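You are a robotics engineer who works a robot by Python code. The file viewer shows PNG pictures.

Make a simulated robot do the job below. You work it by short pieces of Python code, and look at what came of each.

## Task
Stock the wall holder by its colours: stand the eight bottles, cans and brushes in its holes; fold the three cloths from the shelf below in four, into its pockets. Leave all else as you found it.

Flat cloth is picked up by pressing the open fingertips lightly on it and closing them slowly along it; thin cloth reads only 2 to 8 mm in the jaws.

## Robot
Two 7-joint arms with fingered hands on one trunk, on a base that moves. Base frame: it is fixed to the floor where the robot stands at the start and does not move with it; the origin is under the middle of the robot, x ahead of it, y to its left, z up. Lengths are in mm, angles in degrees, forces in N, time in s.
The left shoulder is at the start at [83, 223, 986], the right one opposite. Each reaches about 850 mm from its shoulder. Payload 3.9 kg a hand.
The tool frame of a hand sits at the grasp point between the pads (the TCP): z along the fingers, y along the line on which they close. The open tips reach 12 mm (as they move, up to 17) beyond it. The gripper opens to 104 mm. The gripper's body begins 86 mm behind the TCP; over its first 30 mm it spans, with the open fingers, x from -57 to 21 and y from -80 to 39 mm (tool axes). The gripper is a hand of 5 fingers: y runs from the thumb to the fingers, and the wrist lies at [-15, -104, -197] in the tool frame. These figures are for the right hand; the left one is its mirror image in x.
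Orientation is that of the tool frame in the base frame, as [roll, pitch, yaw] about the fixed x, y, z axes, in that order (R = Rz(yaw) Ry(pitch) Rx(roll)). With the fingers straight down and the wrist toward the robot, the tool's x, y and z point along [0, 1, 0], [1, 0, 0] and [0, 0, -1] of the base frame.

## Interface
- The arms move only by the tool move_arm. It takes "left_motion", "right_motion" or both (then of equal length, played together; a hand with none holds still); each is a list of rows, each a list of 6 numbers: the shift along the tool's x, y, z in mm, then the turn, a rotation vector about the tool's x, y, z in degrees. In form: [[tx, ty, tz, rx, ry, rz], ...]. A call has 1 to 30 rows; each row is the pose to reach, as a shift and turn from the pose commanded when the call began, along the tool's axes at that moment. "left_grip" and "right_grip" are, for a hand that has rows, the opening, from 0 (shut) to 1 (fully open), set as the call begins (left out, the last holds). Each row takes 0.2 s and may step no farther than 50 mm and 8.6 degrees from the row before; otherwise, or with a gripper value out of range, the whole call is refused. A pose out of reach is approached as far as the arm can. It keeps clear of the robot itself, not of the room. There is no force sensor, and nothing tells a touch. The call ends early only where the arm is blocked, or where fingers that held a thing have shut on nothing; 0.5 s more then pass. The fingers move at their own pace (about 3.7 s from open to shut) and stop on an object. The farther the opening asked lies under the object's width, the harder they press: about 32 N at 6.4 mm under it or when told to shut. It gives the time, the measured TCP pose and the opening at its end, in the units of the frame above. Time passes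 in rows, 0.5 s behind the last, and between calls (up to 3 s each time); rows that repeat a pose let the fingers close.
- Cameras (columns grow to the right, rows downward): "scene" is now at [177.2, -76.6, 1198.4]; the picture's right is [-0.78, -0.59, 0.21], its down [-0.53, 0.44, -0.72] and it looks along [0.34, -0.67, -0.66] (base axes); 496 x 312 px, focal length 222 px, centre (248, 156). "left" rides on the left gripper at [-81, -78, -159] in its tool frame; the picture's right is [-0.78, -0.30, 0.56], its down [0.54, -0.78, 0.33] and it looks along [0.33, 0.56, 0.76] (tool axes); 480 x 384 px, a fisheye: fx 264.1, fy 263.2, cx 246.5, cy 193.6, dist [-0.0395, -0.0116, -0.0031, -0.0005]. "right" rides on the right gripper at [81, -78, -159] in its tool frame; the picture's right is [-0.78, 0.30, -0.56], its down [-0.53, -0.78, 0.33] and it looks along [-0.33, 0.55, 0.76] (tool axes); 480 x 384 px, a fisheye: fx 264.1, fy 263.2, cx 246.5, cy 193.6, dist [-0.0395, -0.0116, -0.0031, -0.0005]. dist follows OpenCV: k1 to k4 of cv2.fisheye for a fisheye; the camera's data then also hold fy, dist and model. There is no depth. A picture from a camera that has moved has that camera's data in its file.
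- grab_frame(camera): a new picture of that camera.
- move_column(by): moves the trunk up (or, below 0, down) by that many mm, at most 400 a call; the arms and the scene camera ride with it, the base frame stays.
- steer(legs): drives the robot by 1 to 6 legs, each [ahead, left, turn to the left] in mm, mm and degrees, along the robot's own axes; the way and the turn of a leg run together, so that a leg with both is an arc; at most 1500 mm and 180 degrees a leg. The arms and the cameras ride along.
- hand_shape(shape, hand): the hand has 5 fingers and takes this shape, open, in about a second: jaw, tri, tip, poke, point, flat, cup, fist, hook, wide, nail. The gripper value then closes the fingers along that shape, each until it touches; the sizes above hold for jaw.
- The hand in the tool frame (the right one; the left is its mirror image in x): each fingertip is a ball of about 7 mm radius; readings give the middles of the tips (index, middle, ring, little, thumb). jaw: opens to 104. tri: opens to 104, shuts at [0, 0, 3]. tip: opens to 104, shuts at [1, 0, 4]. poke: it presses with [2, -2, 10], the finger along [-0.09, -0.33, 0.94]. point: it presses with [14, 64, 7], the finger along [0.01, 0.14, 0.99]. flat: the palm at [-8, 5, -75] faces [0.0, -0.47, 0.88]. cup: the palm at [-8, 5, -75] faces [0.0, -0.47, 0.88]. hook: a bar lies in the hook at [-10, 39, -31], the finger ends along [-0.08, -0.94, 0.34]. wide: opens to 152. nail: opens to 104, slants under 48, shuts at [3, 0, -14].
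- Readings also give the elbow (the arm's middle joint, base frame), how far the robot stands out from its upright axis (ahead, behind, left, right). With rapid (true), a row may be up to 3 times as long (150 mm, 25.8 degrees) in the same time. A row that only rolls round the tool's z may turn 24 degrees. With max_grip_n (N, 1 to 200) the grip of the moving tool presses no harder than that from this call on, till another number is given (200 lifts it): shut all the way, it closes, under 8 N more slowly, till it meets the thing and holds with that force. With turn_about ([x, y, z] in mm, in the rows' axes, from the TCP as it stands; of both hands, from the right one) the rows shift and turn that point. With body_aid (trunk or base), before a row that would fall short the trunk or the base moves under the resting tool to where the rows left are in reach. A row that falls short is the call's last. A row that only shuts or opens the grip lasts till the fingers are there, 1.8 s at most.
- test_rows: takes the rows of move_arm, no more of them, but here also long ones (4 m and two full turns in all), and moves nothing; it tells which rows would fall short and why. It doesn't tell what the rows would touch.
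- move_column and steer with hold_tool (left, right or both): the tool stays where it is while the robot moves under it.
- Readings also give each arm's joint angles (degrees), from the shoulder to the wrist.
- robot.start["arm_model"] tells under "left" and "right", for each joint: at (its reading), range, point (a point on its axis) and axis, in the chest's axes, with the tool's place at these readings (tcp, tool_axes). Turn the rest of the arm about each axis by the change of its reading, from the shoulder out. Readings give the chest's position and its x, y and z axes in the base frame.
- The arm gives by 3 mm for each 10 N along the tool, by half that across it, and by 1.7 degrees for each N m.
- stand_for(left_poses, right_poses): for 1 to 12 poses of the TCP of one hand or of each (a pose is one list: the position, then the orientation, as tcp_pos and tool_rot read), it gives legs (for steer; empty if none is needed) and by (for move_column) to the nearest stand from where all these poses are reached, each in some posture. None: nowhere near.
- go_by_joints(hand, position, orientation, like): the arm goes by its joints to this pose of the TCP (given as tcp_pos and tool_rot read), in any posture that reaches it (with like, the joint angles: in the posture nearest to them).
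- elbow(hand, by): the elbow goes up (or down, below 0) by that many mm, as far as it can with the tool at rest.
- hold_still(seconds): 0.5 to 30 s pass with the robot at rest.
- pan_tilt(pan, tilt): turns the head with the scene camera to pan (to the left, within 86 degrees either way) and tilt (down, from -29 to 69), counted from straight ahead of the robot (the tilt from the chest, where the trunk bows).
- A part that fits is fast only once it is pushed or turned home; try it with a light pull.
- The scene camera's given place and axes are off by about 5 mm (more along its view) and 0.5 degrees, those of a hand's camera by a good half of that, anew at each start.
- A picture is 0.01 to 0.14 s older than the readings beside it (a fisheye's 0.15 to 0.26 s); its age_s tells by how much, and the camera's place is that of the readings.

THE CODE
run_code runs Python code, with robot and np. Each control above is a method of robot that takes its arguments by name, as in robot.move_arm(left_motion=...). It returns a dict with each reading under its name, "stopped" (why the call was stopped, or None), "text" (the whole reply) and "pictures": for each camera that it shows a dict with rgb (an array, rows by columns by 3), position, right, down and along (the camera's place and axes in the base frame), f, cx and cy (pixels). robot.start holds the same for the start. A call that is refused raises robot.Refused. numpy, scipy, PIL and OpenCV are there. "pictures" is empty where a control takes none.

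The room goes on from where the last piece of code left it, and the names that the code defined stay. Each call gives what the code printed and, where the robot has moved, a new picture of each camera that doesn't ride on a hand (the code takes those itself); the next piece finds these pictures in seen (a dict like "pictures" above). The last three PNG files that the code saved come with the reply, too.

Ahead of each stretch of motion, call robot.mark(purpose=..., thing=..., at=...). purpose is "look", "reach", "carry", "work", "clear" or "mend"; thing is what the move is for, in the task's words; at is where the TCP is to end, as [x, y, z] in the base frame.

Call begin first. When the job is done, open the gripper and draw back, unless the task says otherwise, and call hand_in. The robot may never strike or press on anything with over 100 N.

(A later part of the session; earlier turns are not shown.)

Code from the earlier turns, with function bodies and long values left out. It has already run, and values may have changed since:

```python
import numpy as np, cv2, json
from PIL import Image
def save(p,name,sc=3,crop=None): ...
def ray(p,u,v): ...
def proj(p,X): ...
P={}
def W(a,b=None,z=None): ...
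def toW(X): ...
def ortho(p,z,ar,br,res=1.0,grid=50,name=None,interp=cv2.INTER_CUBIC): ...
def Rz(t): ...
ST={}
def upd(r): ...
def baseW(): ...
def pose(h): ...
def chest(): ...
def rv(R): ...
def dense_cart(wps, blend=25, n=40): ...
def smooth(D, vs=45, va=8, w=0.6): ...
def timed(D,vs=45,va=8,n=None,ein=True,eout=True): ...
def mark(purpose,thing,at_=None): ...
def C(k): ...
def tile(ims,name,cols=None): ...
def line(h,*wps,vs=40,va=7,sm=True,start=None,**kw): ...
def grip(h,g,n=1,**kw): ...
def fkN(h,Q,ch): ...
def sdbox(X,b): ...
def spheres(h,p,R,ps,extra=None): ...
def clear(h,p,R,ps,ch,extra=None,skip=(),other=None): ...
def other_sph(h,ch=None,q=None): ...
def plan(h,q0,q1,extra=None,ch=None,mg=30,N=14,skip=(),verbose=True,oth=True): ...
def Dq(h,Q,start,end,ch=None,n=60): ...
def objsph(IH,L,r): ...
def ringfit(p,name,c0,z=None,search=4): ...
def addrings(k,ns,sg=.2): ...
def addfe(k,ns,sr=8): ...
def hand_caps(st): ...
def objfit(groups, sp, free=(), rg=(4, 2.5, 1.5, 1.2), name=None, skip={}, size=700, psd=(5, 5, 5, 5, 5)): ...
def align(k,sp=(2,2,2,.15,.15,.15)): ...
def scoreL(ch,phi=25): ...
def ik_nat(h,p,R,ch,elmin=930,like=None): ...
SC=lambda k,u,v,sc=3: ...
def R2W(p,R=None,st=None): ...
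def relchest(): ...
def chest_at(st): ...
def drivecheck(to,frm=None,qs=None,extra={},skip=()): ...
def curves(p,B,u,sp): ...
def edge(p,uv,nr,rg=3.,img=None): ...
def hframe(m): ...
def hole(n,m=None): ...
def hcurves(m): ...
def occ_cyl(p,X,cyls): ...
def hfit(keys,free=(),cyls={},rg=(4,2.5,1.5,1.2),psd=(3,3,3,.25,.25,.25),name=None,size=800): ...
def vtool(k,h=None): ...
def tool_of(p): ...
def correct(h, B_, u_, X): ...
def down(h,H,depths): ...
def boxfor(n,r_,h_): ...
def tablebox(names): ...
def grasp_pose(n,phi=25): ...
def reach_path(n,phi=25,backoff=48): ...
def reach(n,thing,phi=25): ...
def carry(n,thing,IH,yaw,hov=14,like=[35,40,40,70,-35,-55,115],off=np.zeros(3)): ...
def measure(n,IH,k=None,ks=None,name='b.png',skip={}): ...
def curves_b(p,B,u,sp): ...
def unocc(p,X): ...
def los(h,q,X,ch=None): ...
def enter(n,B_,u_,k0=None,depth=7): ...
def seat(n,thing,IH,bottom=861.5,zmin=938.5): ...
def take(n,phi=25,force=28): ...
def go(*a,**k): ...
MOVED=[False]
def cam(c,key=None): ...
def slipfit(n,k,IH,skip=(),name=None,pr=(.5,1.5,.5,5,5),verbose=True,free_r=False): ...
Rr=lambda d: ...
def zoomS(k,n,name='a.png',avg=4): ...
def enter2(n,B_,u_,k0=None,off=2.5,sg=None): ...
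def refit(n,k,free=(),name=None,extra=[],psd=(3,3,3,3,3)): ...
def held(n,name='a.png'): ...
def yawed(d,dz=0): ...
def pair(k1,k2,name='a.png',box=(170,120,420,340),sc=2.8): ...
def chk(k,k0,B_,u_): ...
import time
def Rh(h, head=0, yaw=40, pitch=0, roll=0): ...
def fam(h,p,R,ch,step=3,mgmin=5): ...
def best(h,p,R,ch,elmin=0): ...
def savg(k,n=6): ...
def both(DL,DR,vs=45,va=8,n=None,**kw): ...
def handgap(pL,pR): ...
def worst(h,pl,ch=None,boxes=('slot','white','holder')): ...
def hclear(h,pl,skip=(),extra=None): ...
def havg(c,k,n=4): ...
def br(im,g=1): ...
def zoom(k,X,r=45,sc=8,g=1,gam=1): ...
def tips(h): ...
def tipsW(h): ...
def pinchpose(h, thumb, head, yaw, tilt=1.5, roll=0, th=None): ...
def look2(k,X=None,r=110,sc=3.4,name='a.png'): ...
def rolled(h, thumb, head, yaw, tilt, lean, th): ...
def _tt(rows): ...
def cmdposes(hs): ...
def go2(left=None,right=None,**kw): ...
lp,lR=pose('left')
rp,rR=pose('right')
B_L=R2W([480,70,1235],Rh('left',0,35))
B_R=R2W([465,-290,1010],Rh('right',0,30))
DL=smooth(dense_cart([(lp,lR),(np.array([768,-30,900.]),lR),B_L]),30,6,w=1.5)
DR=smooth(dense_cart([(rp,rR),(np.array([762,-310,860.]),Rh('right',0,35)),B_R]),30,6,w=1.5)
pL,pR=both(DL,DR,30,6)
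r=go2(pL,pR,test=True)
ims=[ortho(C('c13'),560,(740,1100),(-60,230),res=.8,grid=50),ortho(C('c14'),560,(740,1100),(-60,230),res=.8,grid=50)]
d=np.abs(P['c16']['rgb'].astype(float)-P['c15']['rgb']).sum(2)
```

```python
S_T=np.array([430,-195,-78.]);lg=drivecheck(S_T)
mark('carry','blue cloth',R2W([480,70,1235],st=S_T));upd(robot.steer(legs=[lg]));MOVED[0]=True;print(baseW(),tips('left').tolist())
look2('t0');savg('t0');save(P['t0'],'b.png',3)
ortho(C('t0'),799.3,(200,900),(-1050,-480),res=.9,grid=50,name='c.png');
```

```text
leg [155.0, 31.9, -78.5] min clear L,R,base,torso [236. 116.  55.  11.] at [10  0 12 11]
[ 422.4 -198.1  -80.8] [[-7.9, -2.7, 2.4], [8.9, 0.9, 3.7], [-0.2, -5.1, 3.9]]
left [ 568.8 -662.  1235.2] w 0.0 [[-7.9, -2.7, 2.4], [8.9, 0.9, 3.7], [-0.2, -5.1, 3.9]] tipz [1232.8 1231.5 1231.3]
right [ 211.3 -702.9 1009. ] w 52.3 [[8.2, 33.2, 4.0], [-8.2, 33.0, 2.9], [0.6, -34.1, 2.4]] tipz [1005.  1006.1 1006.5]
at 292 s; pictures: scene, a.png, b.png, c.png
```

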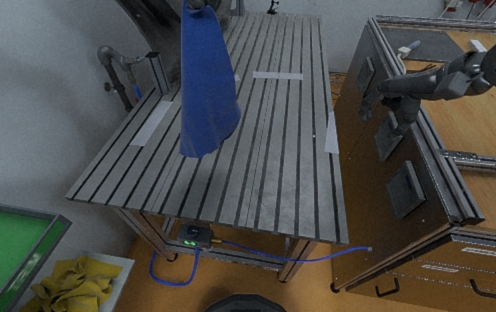

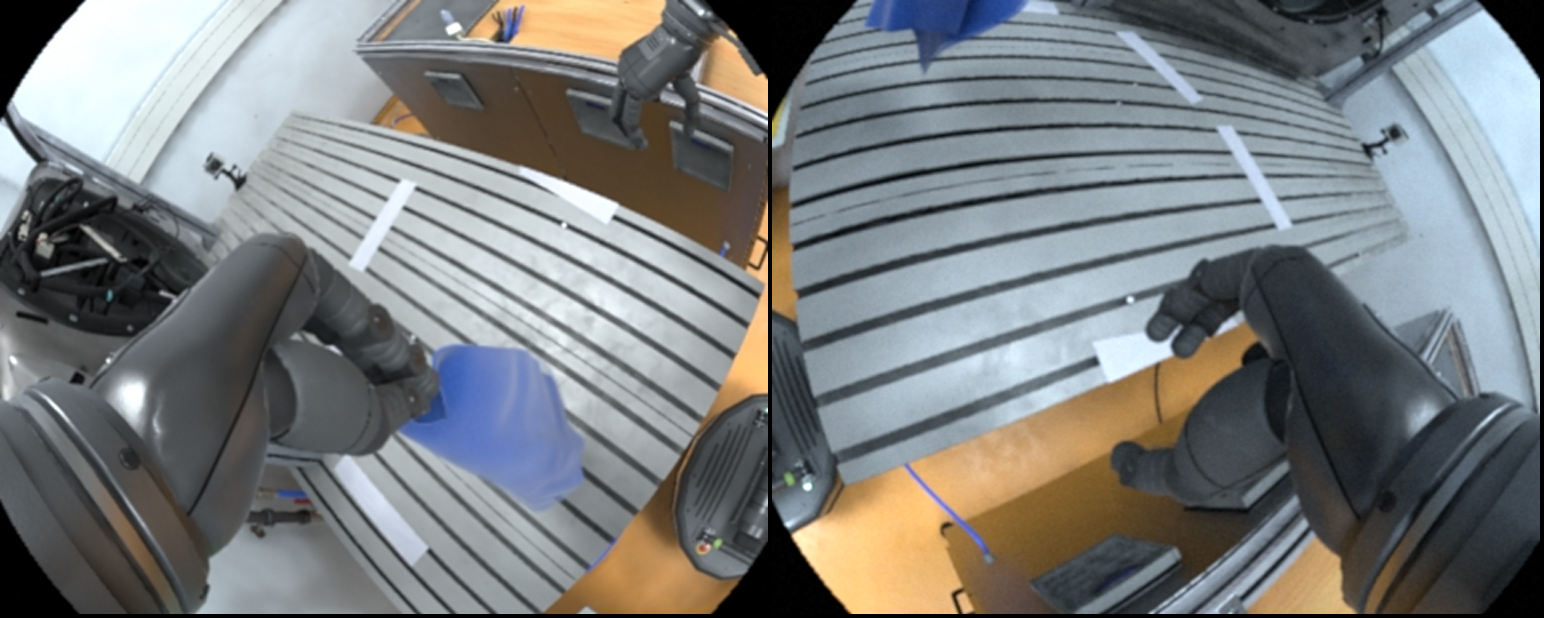

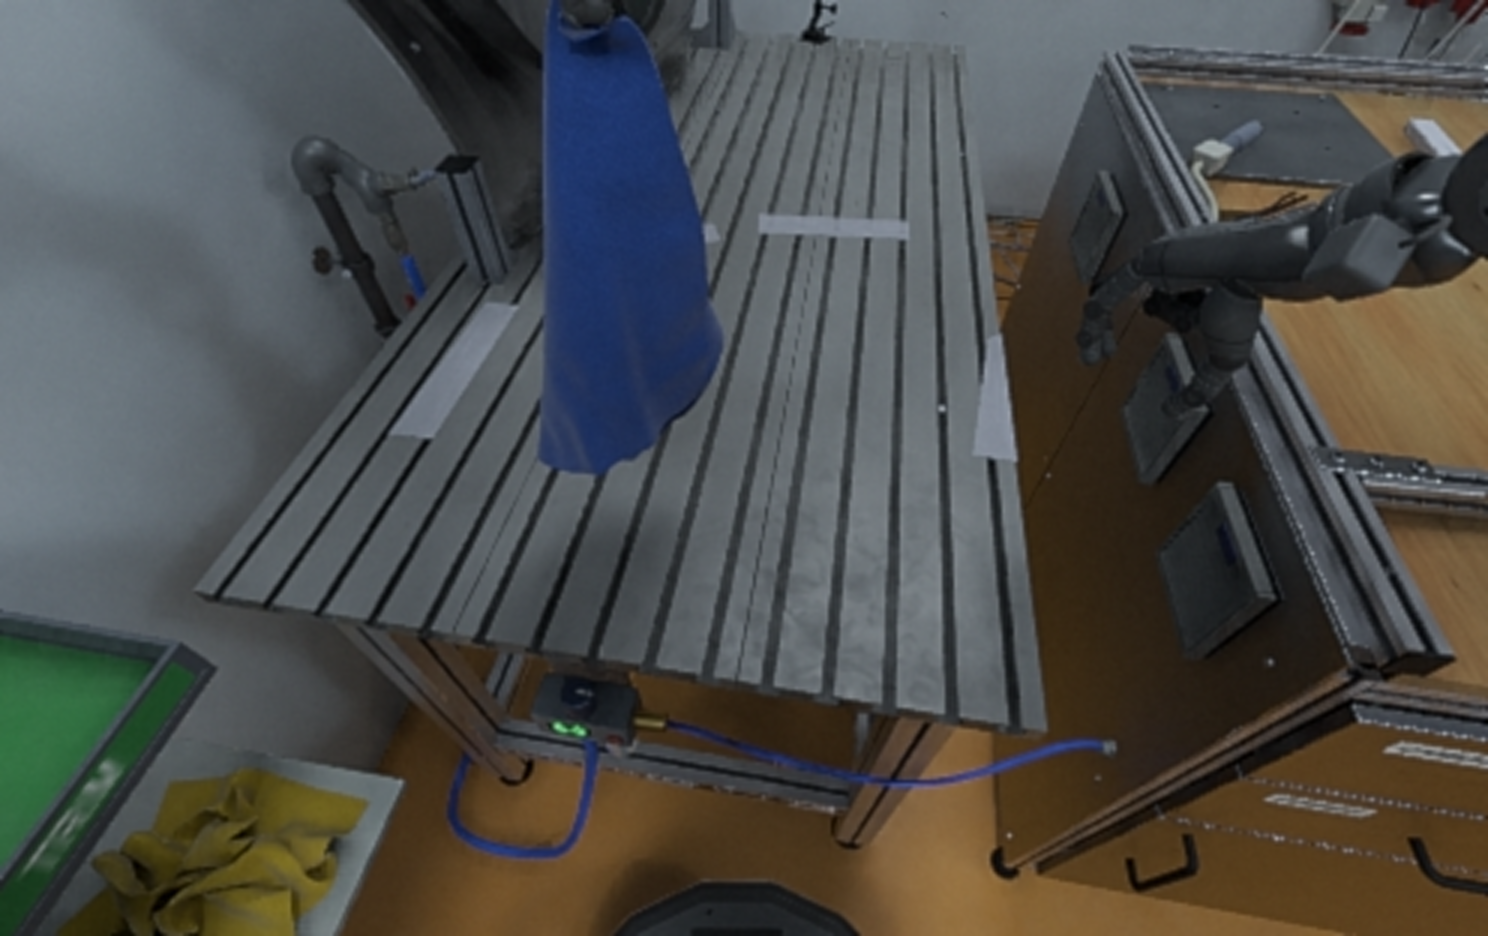

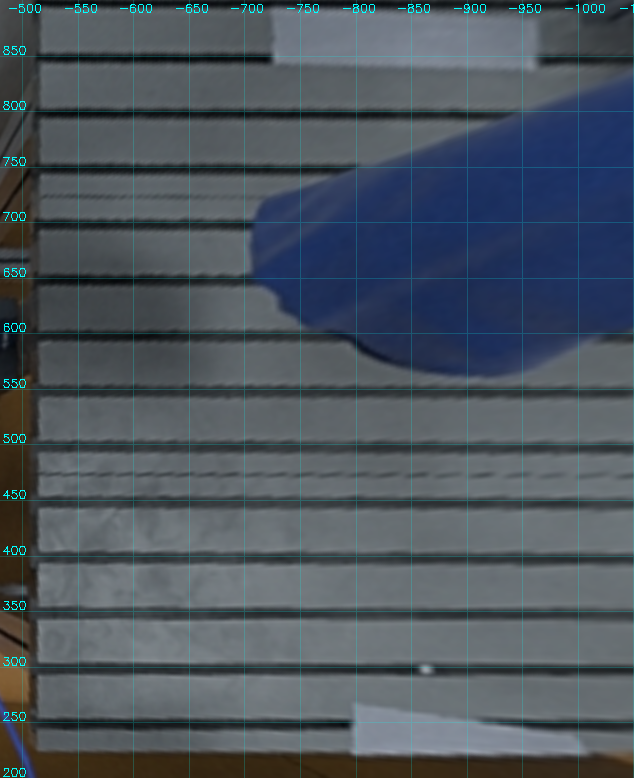

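```python
print(ST['time_s'],baseW(),tips('left').tolist())
savg('t1',12);havg('right','rt1',8);havg('left','lt1',4)
def enh(im,sc,lo=2,hi=99.5,ch=2):
    g=cv2.resize(im[...,ch].astype(np.float32),None,fx=sc,fy=sc,interpolation=cv2.INTER_CUBIC);b=cv2.GaussianBlur(g,(0,0),sc*4);r=cv2.resize(im.astype(np.float32),None,fx=sc,fy=sc,interpolation=cv2.INTER_CUBIC)
    return np.clip(r*1.5+((g-b)*3)[...,None],0,255).astype(np.uint8)
tile([enh(P['t1']['rgb'][0:170,165:260],5.5),enh(P['rt1']['rgb'][0:70,45:175],5),enh(P['lt1']['rgb'][200:335,235:380],4.5)],'a.png',2)
```

```text
285.2 [ 422.4 -198.1  -80.8] [[-7.9, -2.7, 2.4], [8.9, 0.9, 3.7], [-0.2, -5.1, 3.9]]
at 292 s; pictures: a.png
```

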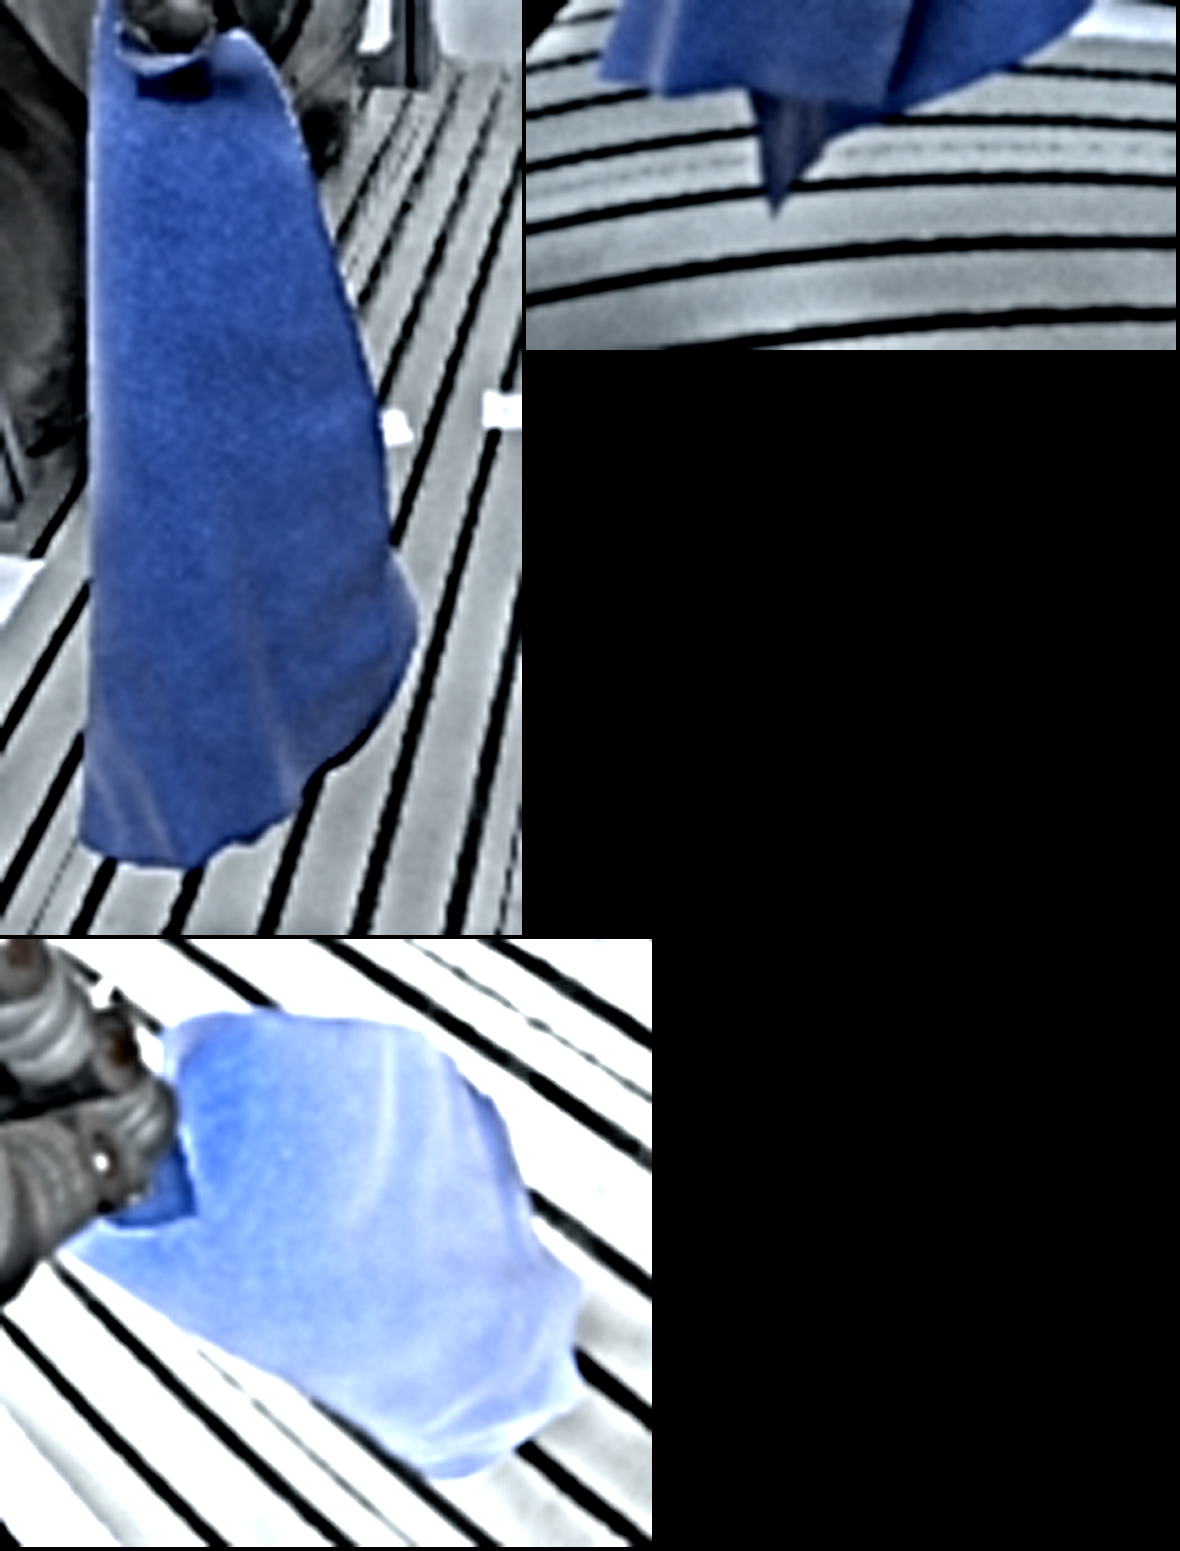

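```python
def RF(h,p,yaw=35,pitch=0,head=0,roll=0): return R2W(p,Rh(h,head,yaw,pitch,roll))
def toR(X):
    st=baseW();return (np.array(X,float)-[st[0],st[1],0])@Rz(np.radians(st[2]))
o,d=ray(C('rt1'),45+(778-527)/5,215/5);o=toW(o);d=toW(d);print([toR(o+d*(z-o[2])/d[2]) for z in(830,850,870)],toR(pose('left')[0]))
u=np.array([np.cos(np.radians(130)),np.sin(np.radians(130)),0]);S0=np.array([685,-115,1205.])
W1=[pose('left'),RF('left',S0+[-40,36,22],35,28),RF('left',S0,35,32),RF('left',S0+u*25+[0,0,-35],35,30),RF('left',S0+u*215+[0,0,-215],35,15)]
pL=timed(smooth(dense_cart(W1),26,5,w=.8),26,5);print(len(pL),[round(best('left',*x,chest())[0]) for x in pL])
r=go2(pL,test=True)
if r['text'].startswith('every'):
    mark('work','blue cloth',pL[-1][0]);go2(pL);look2('t2');savg('t2');save(P['t2'],'b.png',5,(120,30,400,250))
```

```text
[array([521.7, 135.3, 830. ]), array([512.2, 112.5, 850. ]), array([502.6,  89.7, 870. ])] [ 481.4   70.3 1235.2]
25 [36, 37, 39, 41, 43, 40, 37, 34, 31, 28, 24, 23, 26, 30, 34, 37, 40, 43, 46, 48, 44, 41, 38, 37, 36]
every row is in reach
left fingertips at the last pose, as now bent (base frame): [[272.0, -870.0, 986.0], [281.0, -885.0, 987.0], [300.0, -875.0, 1055.0], [309.0, -881.0, 1061.0], [279.0, -875.0, 986.0]]
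left at [ 559.8 -729.5  989.6] err [ 0.9  0.3 -0.4] 0.3 w 0.0 q [ 109.3   36.1 -102.8  108.2   57.6  -50.6   50.6] t 297.8
left [ 558.8 -729.   989.3] w 0.0 [[-8.7, -2.7, 3.0], [8.9, 0.9, 3.7], [-0.2, -5.1, 3.9]] tipz [984.6 987.3 984.5]
right [ 211.4 -702.8 1009.1] w 52.3 [[8.2, 33.2, 4.0], [-8.2, 33.0, 2.9], [0.6, -34.1, 2.4]] tipz [1005.1 1006.2 1006.6]
at 298 s; pictures: scene, a.png, b.png
```

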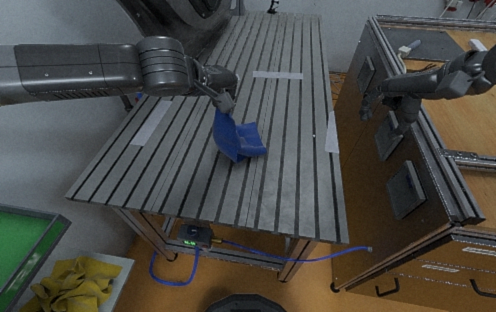

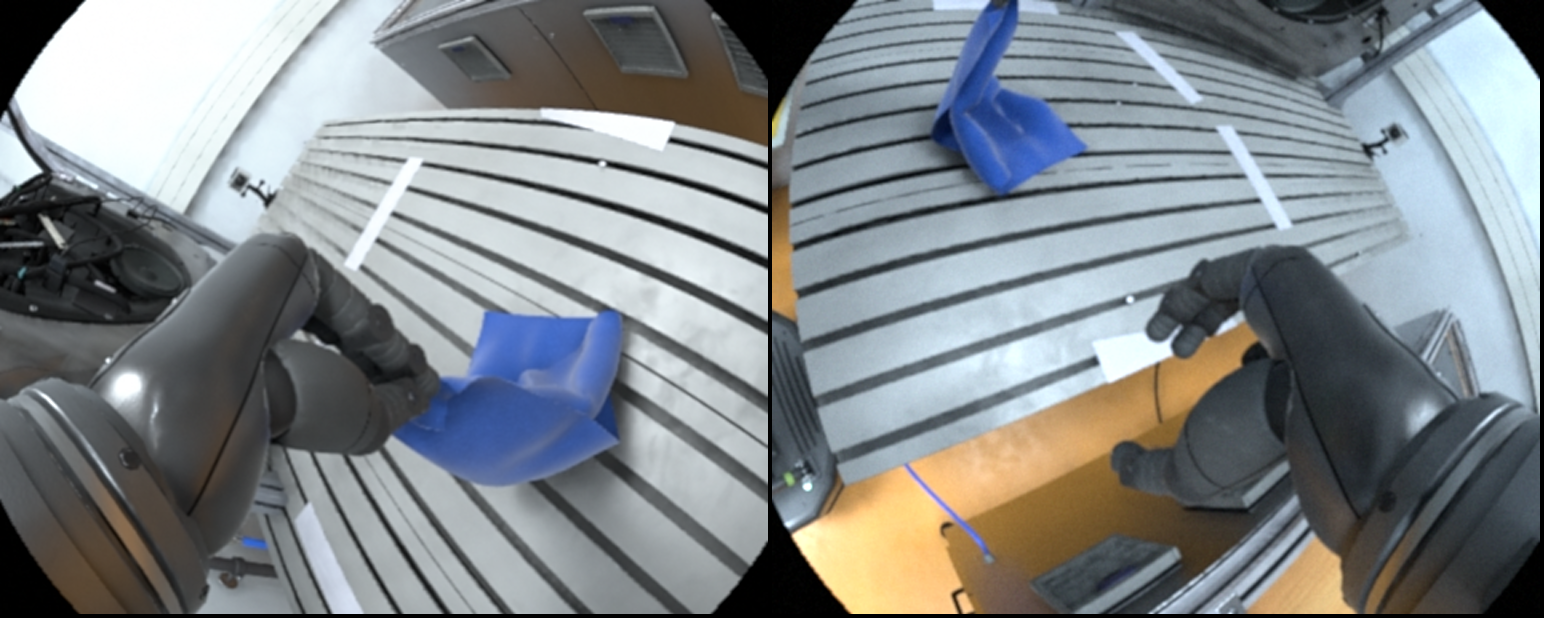

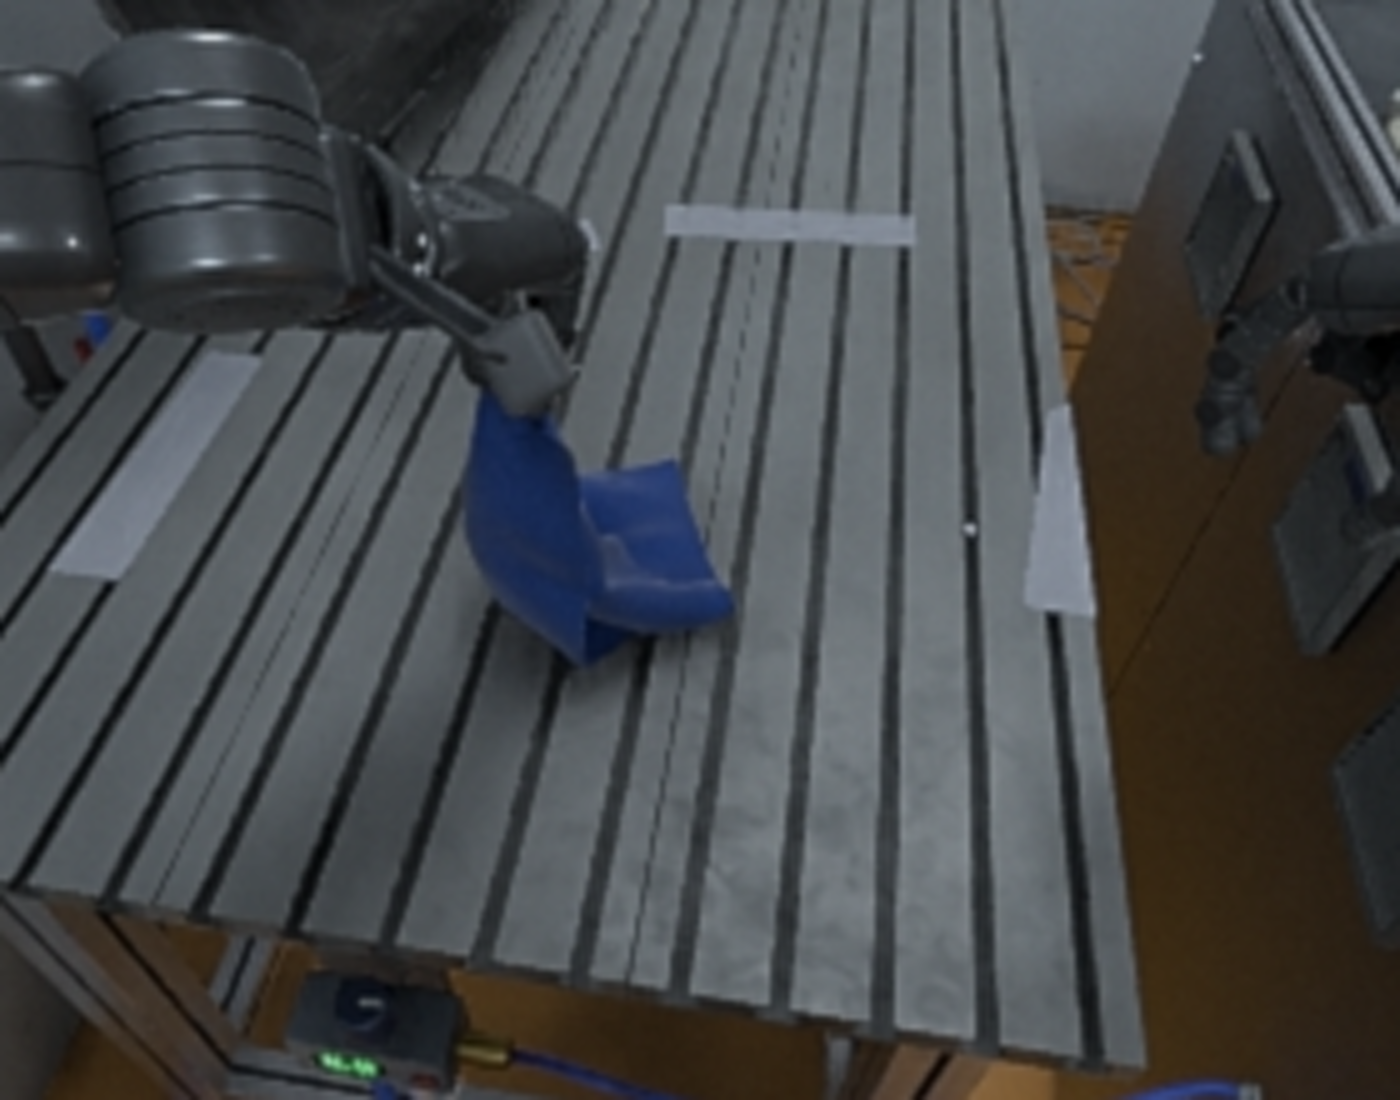

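```python
print(toR(pose('left')[0]))
pL=line('left',RF('left',[505,150,895],35,8),RF('left',[480,235,835],35,0),vs=24,va=5)
r=go2(pL,test=True)
if r['text'].startswith('every'):
    mark('work','blue cloth',pL[-1][0]);go2(pL);look2('t3');savg('t3');save(P['t3'],'b.png',5,(100,50,380,250))
```

```text
[545.9  49.7 989.3]
every row is in reach
left fingertips at the last pose, as now bent (base frame): [[466.0, -839.0, 833.0], [476.0, -853.0, 831.0], [491.0, -860.0, 900.0], [500.0, -868.0, 905.0], [474.0, -843.0, 832.0]]
left at [ 731.  -633.9  834.5] err [-0.1  0.4 -0.5] 0.1 w 0.0 q [ 100.6   62.4 -116.6  110.7   70.2  -34.    23.5] t 301.9
left [ 730.  -633.4  834.4] w 0.0 [[-8.7, -2.7, 3.0], [8.9, 0.9, 3.7], [0.2, -4.3, 2.0]] tipz [831.4 830.7 832.4]
right [ 212.1 -702.5 1009.4] w 52.3 [[8.2, 33.2, 4.0], [-8.2, 33.0, 2.9], [0.6, -34.1, 2.4]] tipz [1005.4 1006.5 1006.9]
at 302 s; pictures: scene, a.png, b.png
```

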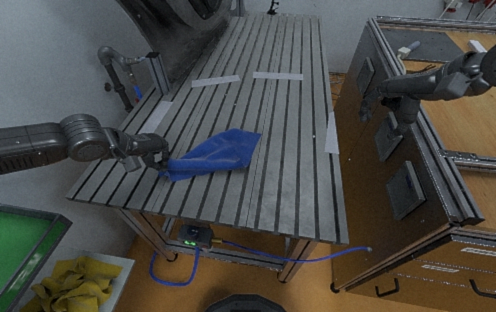

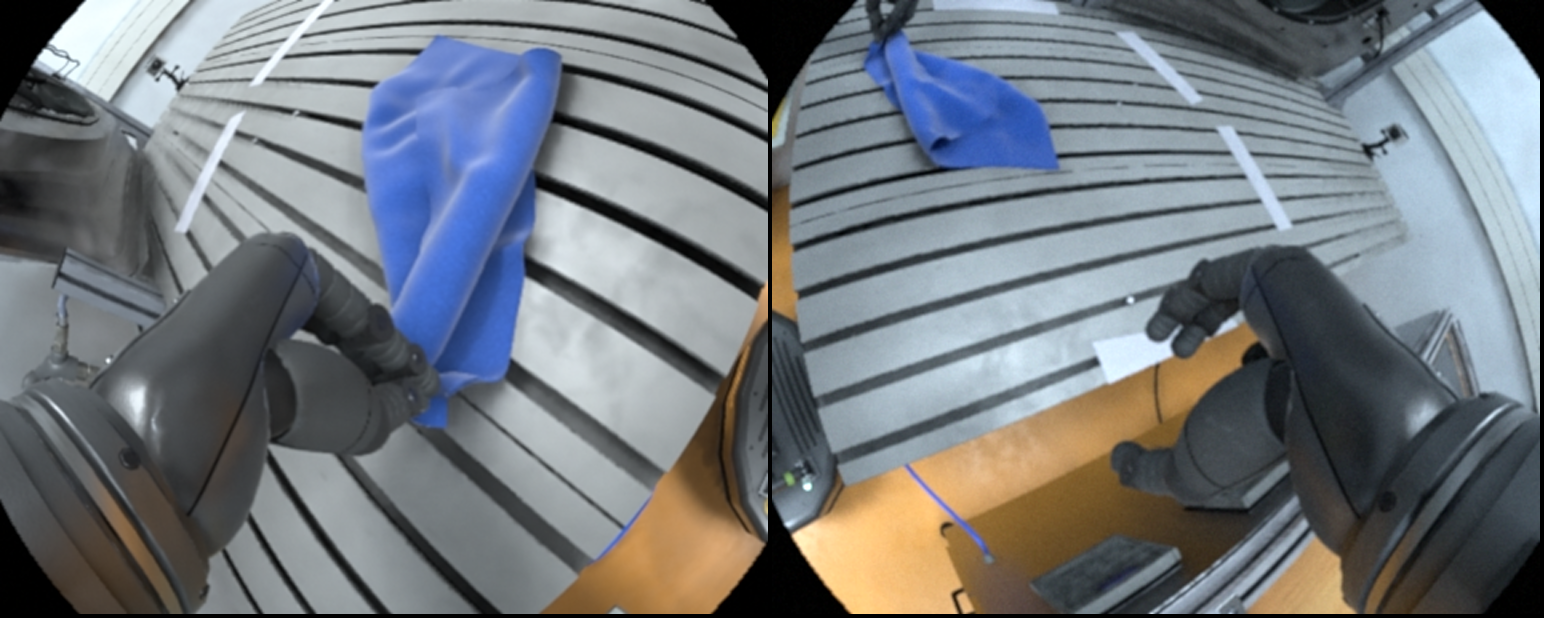

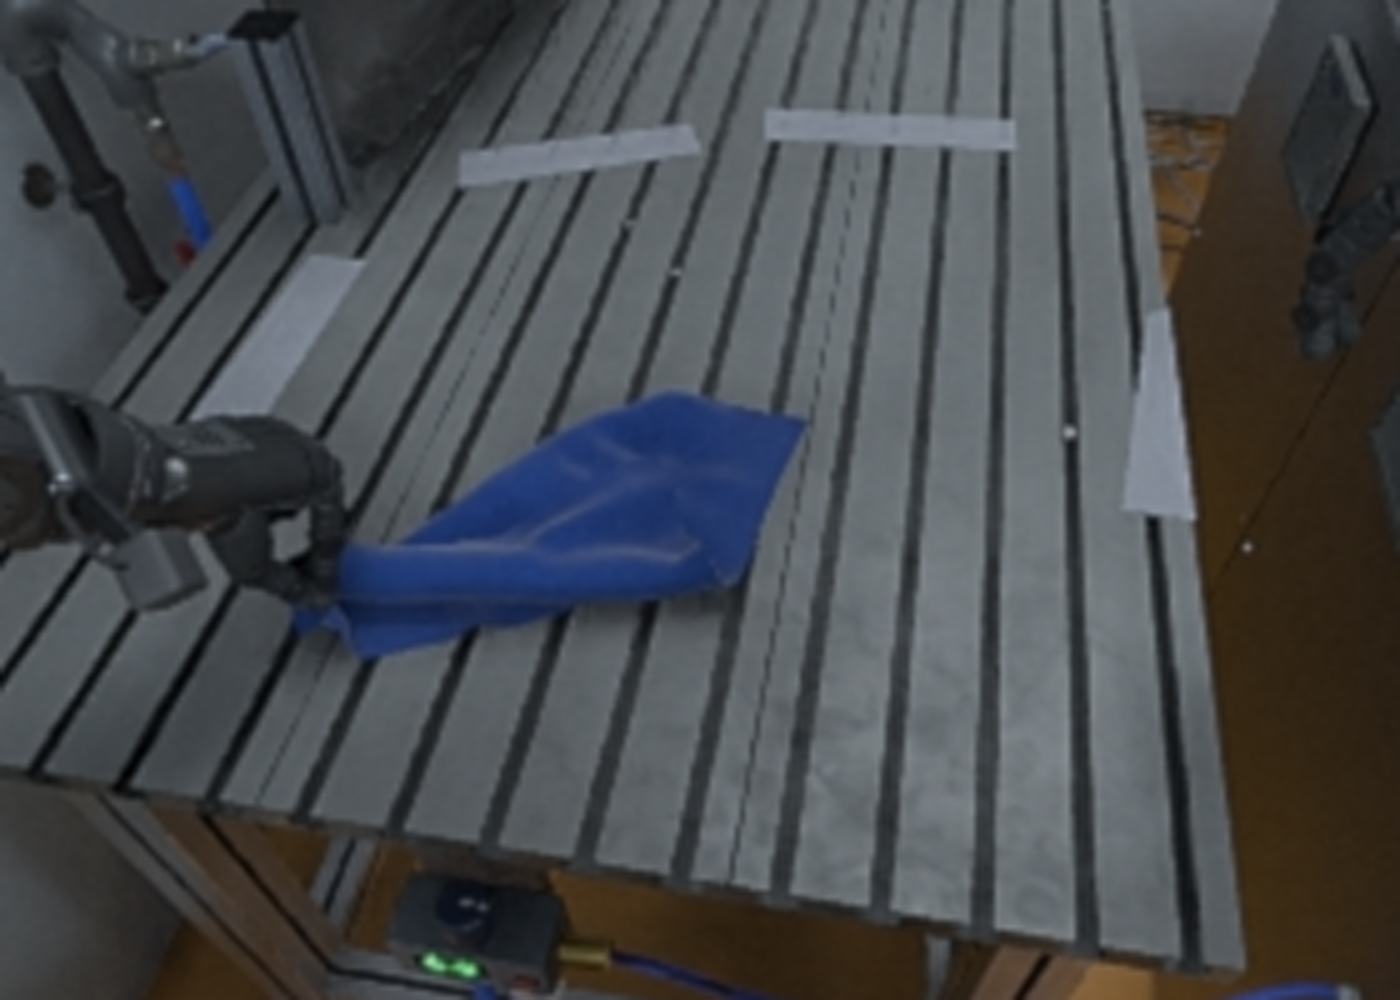

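```python
def orthoR(k,z,xr,yr,res=.5,grid=50,g=1,name=None,pts=()):
    # top view in the robot's frame at the time of the picture (x up, y left)
    p=C(k);st=P[k].get('bw',baseW());x=np.arange(xr[1],xr[0],-res);y=np.arange(yr[1],yr[0],-res);A,B=np.meshgrid(x,y,indexing='ij')
    X=np.stack([A,B,np.full_like(A,z,dtype=float)],-1)@Rz(np.radians(st[2])).T+[st[0],st[1],0];uv=proj(p,W(X)).astype(np.float32)
    im=br(cv2.remap(np.ascontiguousarray(p['rgb']),uv[...,0],uv[...,1],cv2.INTER_CUBIC),g);ov=im.copy()
    gx=range(int(np.ceil(xr[0]/grid))*grid,int(xr[1]),grid);gy=range(int(np.ceil(yr[0]/grid))*grid,int(yr[1]),grid)
    for a in gx: v=int(round((xr[1]-a)/res));cv2.line(ov,(0,v),(im.shape[1],v),(0,255,255),1)
    for b in gy: v=int(round((yr[1]-b)/res));cv2.line(ov,(v,0),(v,im.shape[0]),(0,255,255),1)
    im=cv2.addWeighted(im,.78,ov,.22,0)
    for a in gx: cv2.putText(im,str(a),(2,int((xr[1]-a)/res)-2),0,.42,(255,60,0),1)
    for b in gy: cv2.putText(im,str(b),(int((yr[1]-b)/res)-14,12),0,.42,(255,60,0),1)
    for q in pts: cv2.circle(im,(int((yr[1]-q[1])/res),int((xr[1]-q[0])/res)),4,(255,0,0),1)
    if name: Image.fromarray(im).save(name)
    return im
tile([orthoR(k,800,(400,700),(-80,280),.47,g=g) for k,g in(('lt3',1),('t3',1.7),('rt3',1.4),('t2',1.7))],'a.png',2)
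save(P['lt3'],'b.png',6,(210,10,370,280))
```

```text
at 302 s; pictures: a.png, b.png
```

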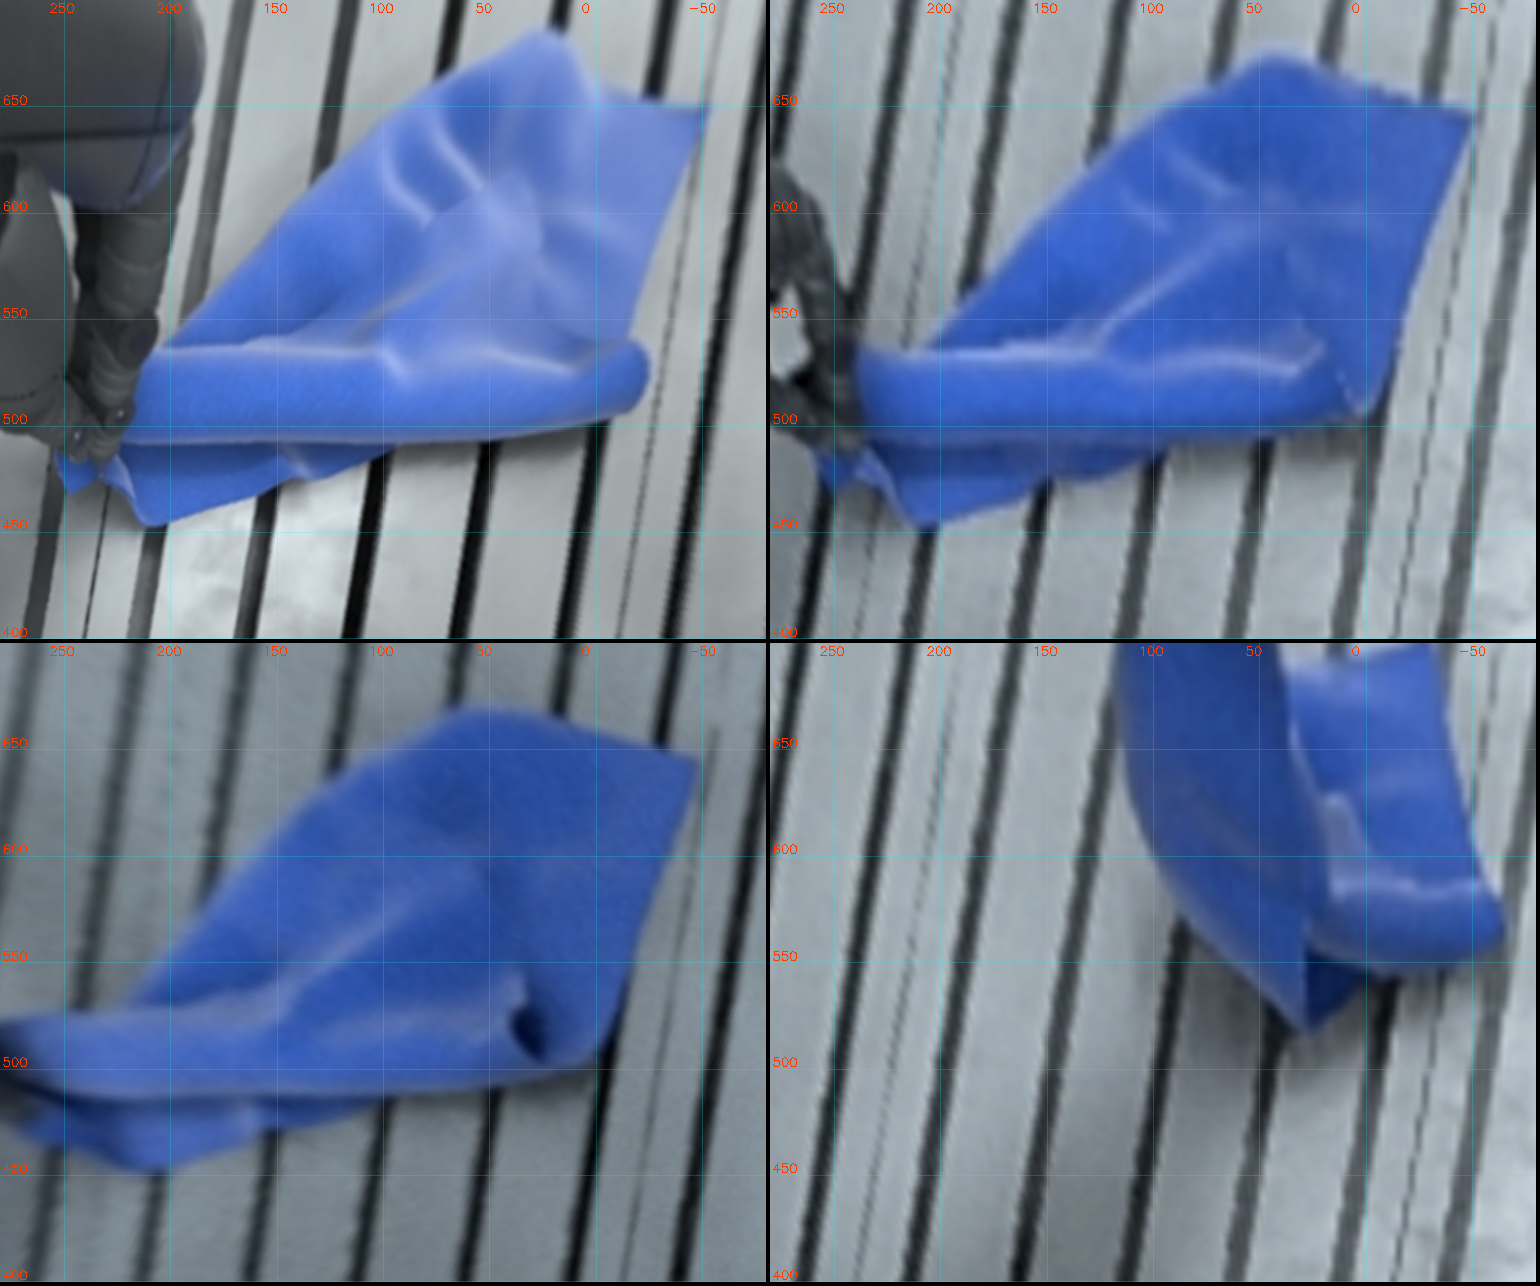

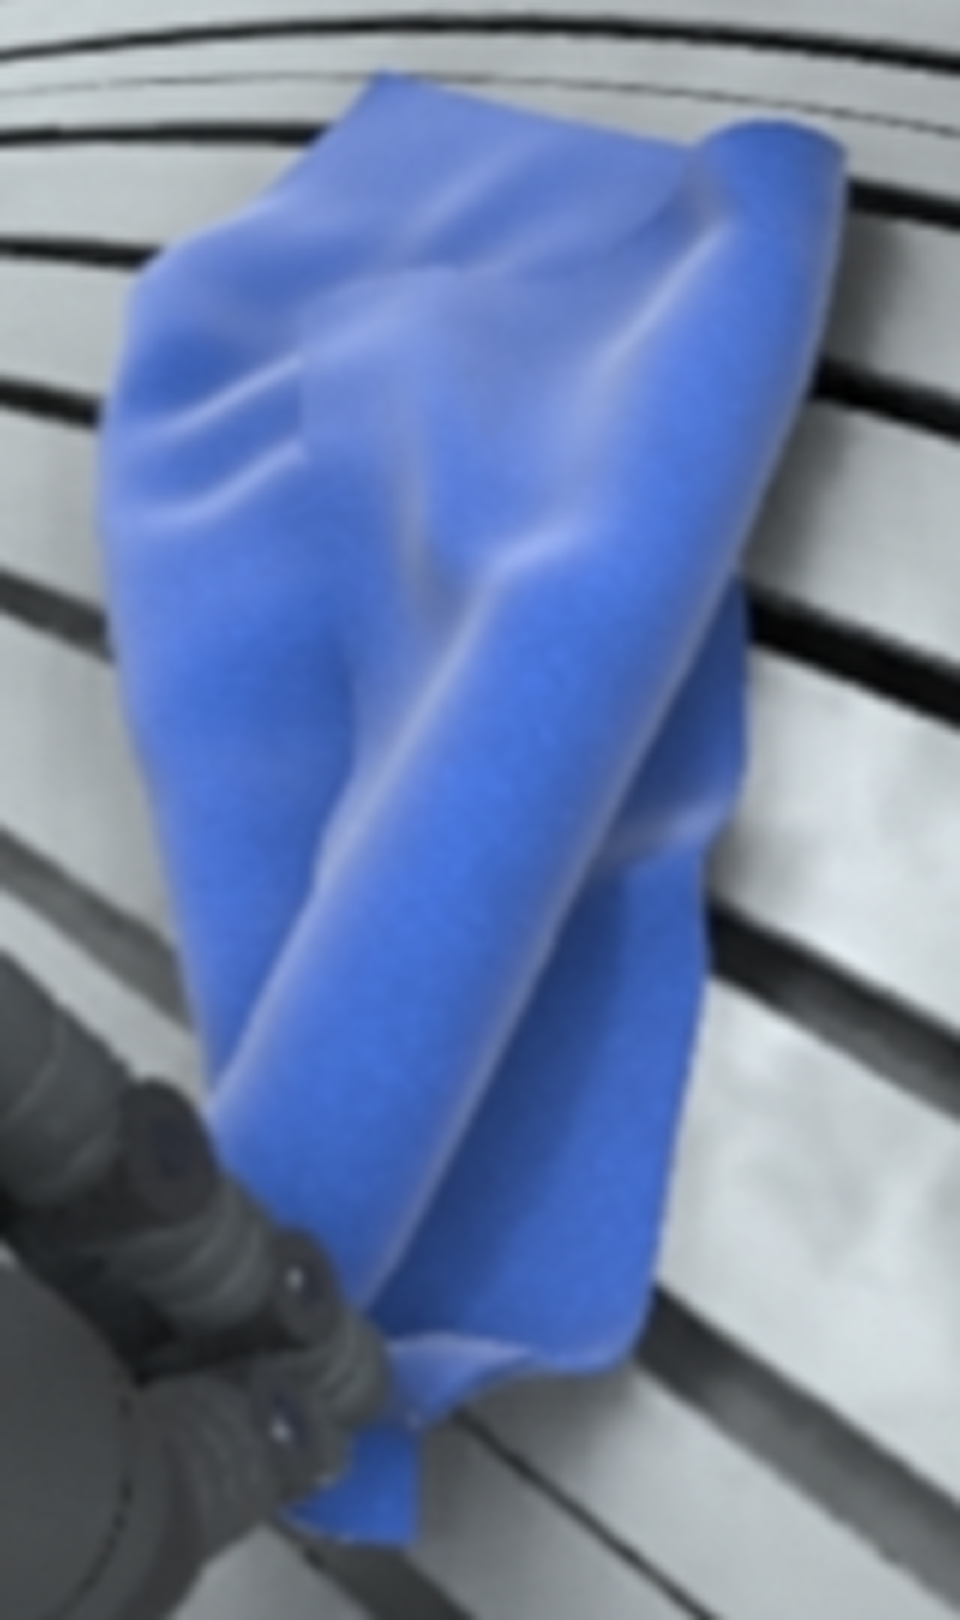

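```python
mark('mend','blue cloth',R2W([508,35,822]))
upd(robot.hand_shape(shape='jaw',hand='right'))
G=RF('right',[508,36,821],8);hv=(G[0]+[0,0,55],G[1])
pR=line('right',RF('right',[495,-60,930],15),hv,vs=44,va=8);print(len(pR),handgap([pose('left')]*len(pR),pR))
r=go2(right=pR+[G],test=True)
if r['text'].startswith('every'):
    go2(right=pR,rg=.5);look2('t4');print(np.array(ST['right_fingertips']))
    tile([orthoR(k,z,(440,620),(-70,130),.35,20,g=g) for k,g,z in(('rt4',1.5,800),('rt4',1.5,815),('lt4',1,815))],'b.png',3)
```

```text
11 [417 383 337 292 247 203 159 116  83  64  56]
every row is in reach
right fingertips at the last pose, as now bent (base frame): [[273.0, -895.0, 818.0], [256.0, -894.0, 817.0], [239.0, -887.0, 819.0], [225.0, -881.0, 835.0], [273.0, -778.0, 819.0]]
right at [ 539.8 -694.   875.9] err [ 0.7 -0.2 -0.1] 0.2 w 51.2 q [ 106.5   11.3 -114.7   98.6   58.2  -62.    92.9] t 306.1
left [ 731.1 -633.8  834.6] w 0.0 [[-8.7, -2.7, 3.0], [8.9, 0.9, 3.7], [0.2, -4.3, 2.0]] tipz [831.6 830.9 832.6]
right [ 540.2 -693.   875.5] w 51.2 [[6.3, 32.6, 3.7], [-11.0, 33.1, 4.0], [-0.3, -34.2, 3.5]] tipz [871.9 871.5 871.9]
[[  6.3  32.6   3.7]
 [-11.   33.1   4. ]
 [-26.7  33.8   0. ]
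 [-43.   35.7 -12.1]
 [ -0.3 -34.2   3.5]]
at 306 s; pictures: scene, a.png, b.png
```

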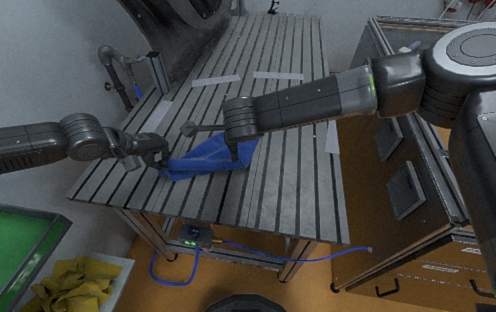

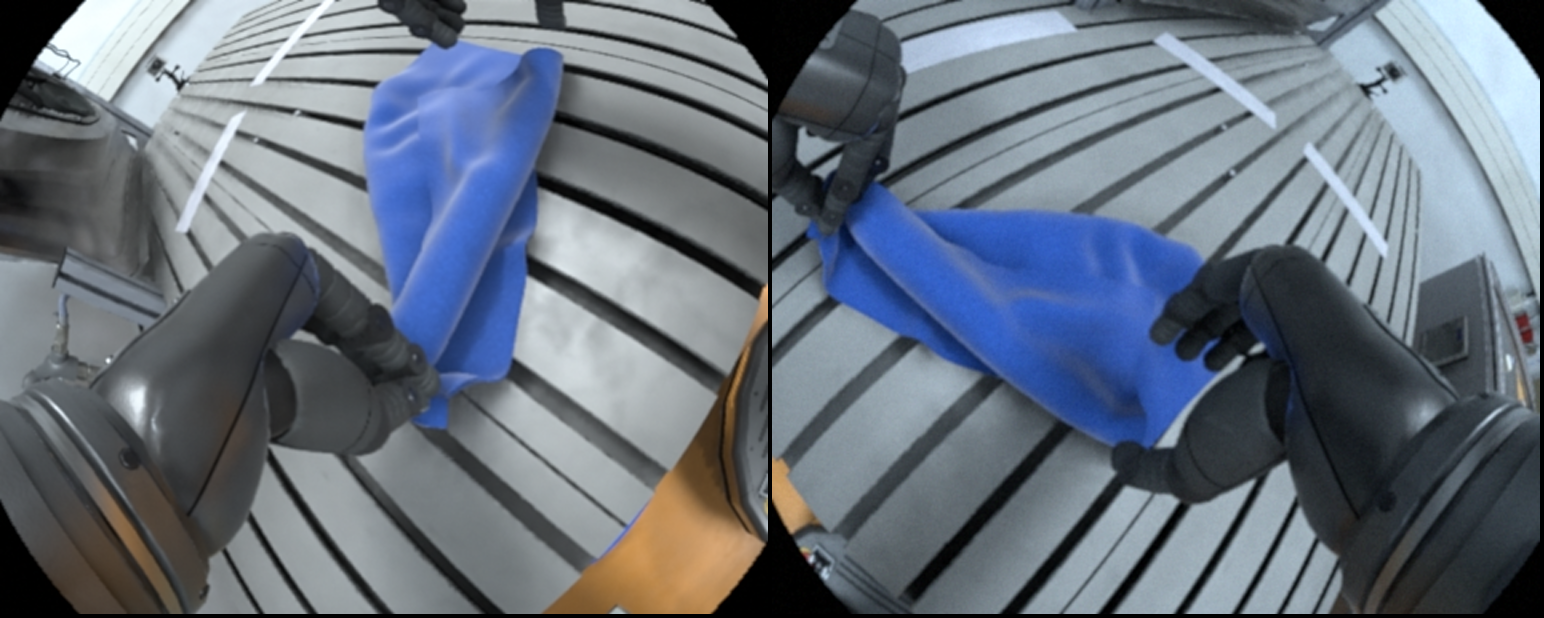

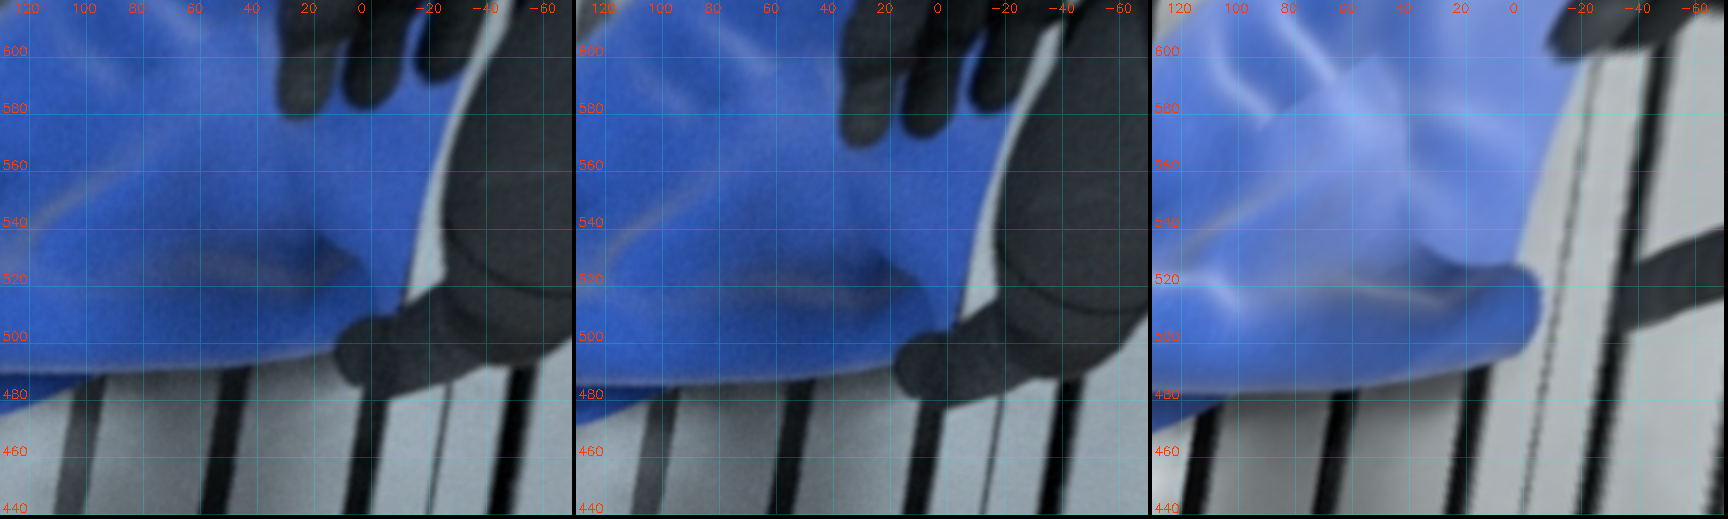

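```python
G=RF('right',[509,34,820],8)
go2(right=line('right',G,vs=22));grip('right',0,max_grip_n=15);havg('right','rt5',1)
pR=line('right',RF('right',[520,38,860],8),RF('right',[560,45,905],8),vs=18);go2(right=pR)
look2('t6');savg('t6');save(P['t6'],'b.png',5,(100,50,380,250));print(np.array(ST['right_fingertips']))
```

```text
right at [ 537.5 -695.1  819.9] err [ 0.1 -0.  -0.1] 0.2 w 51.2 q [  97.9   11.3 -115.    96.    49.7  -61.7   94.5] t 307.5
right w 0.0 [[2.9, 2.0, 4.0], [-11.5, 1.9, 5.1], [-3.2, -10.9, 4.4]] t 310.3
right at [ 556.6 -743.9  904.6] err [ 0.2 -0.2 -0.4] 0.2 w 0.0 q [ 104.7    9.7 -109.    86.1   63.7  -61.8   79.6] t 312.6
left [ 731.1 -633.9  834.6] w 0.0 [[-8.7, -2.7, 3.0], [8.9, 0.9, 3.7], [0.2, -4.3, 2.0]] tipz [831.6 830.9 832.6]
right [ 556.7 -742.9  904. ] w 0.0 [[4.5, 1.2, 3.7], [-11.5, 1.9, 5.1], [-2.1, -11.0, 4.2]] tipz [900.3 898.8 899.8]
[[  4.5   1.2   3.7]
 [-11.5   1.9   5.1]
 [-27.1  -0.1  -0.2]
 [-42.9   1.4 -11.7]
 [ -2.1 -11.    4.2]]
at 313 s; pictures: scene, a.png, b.png
```

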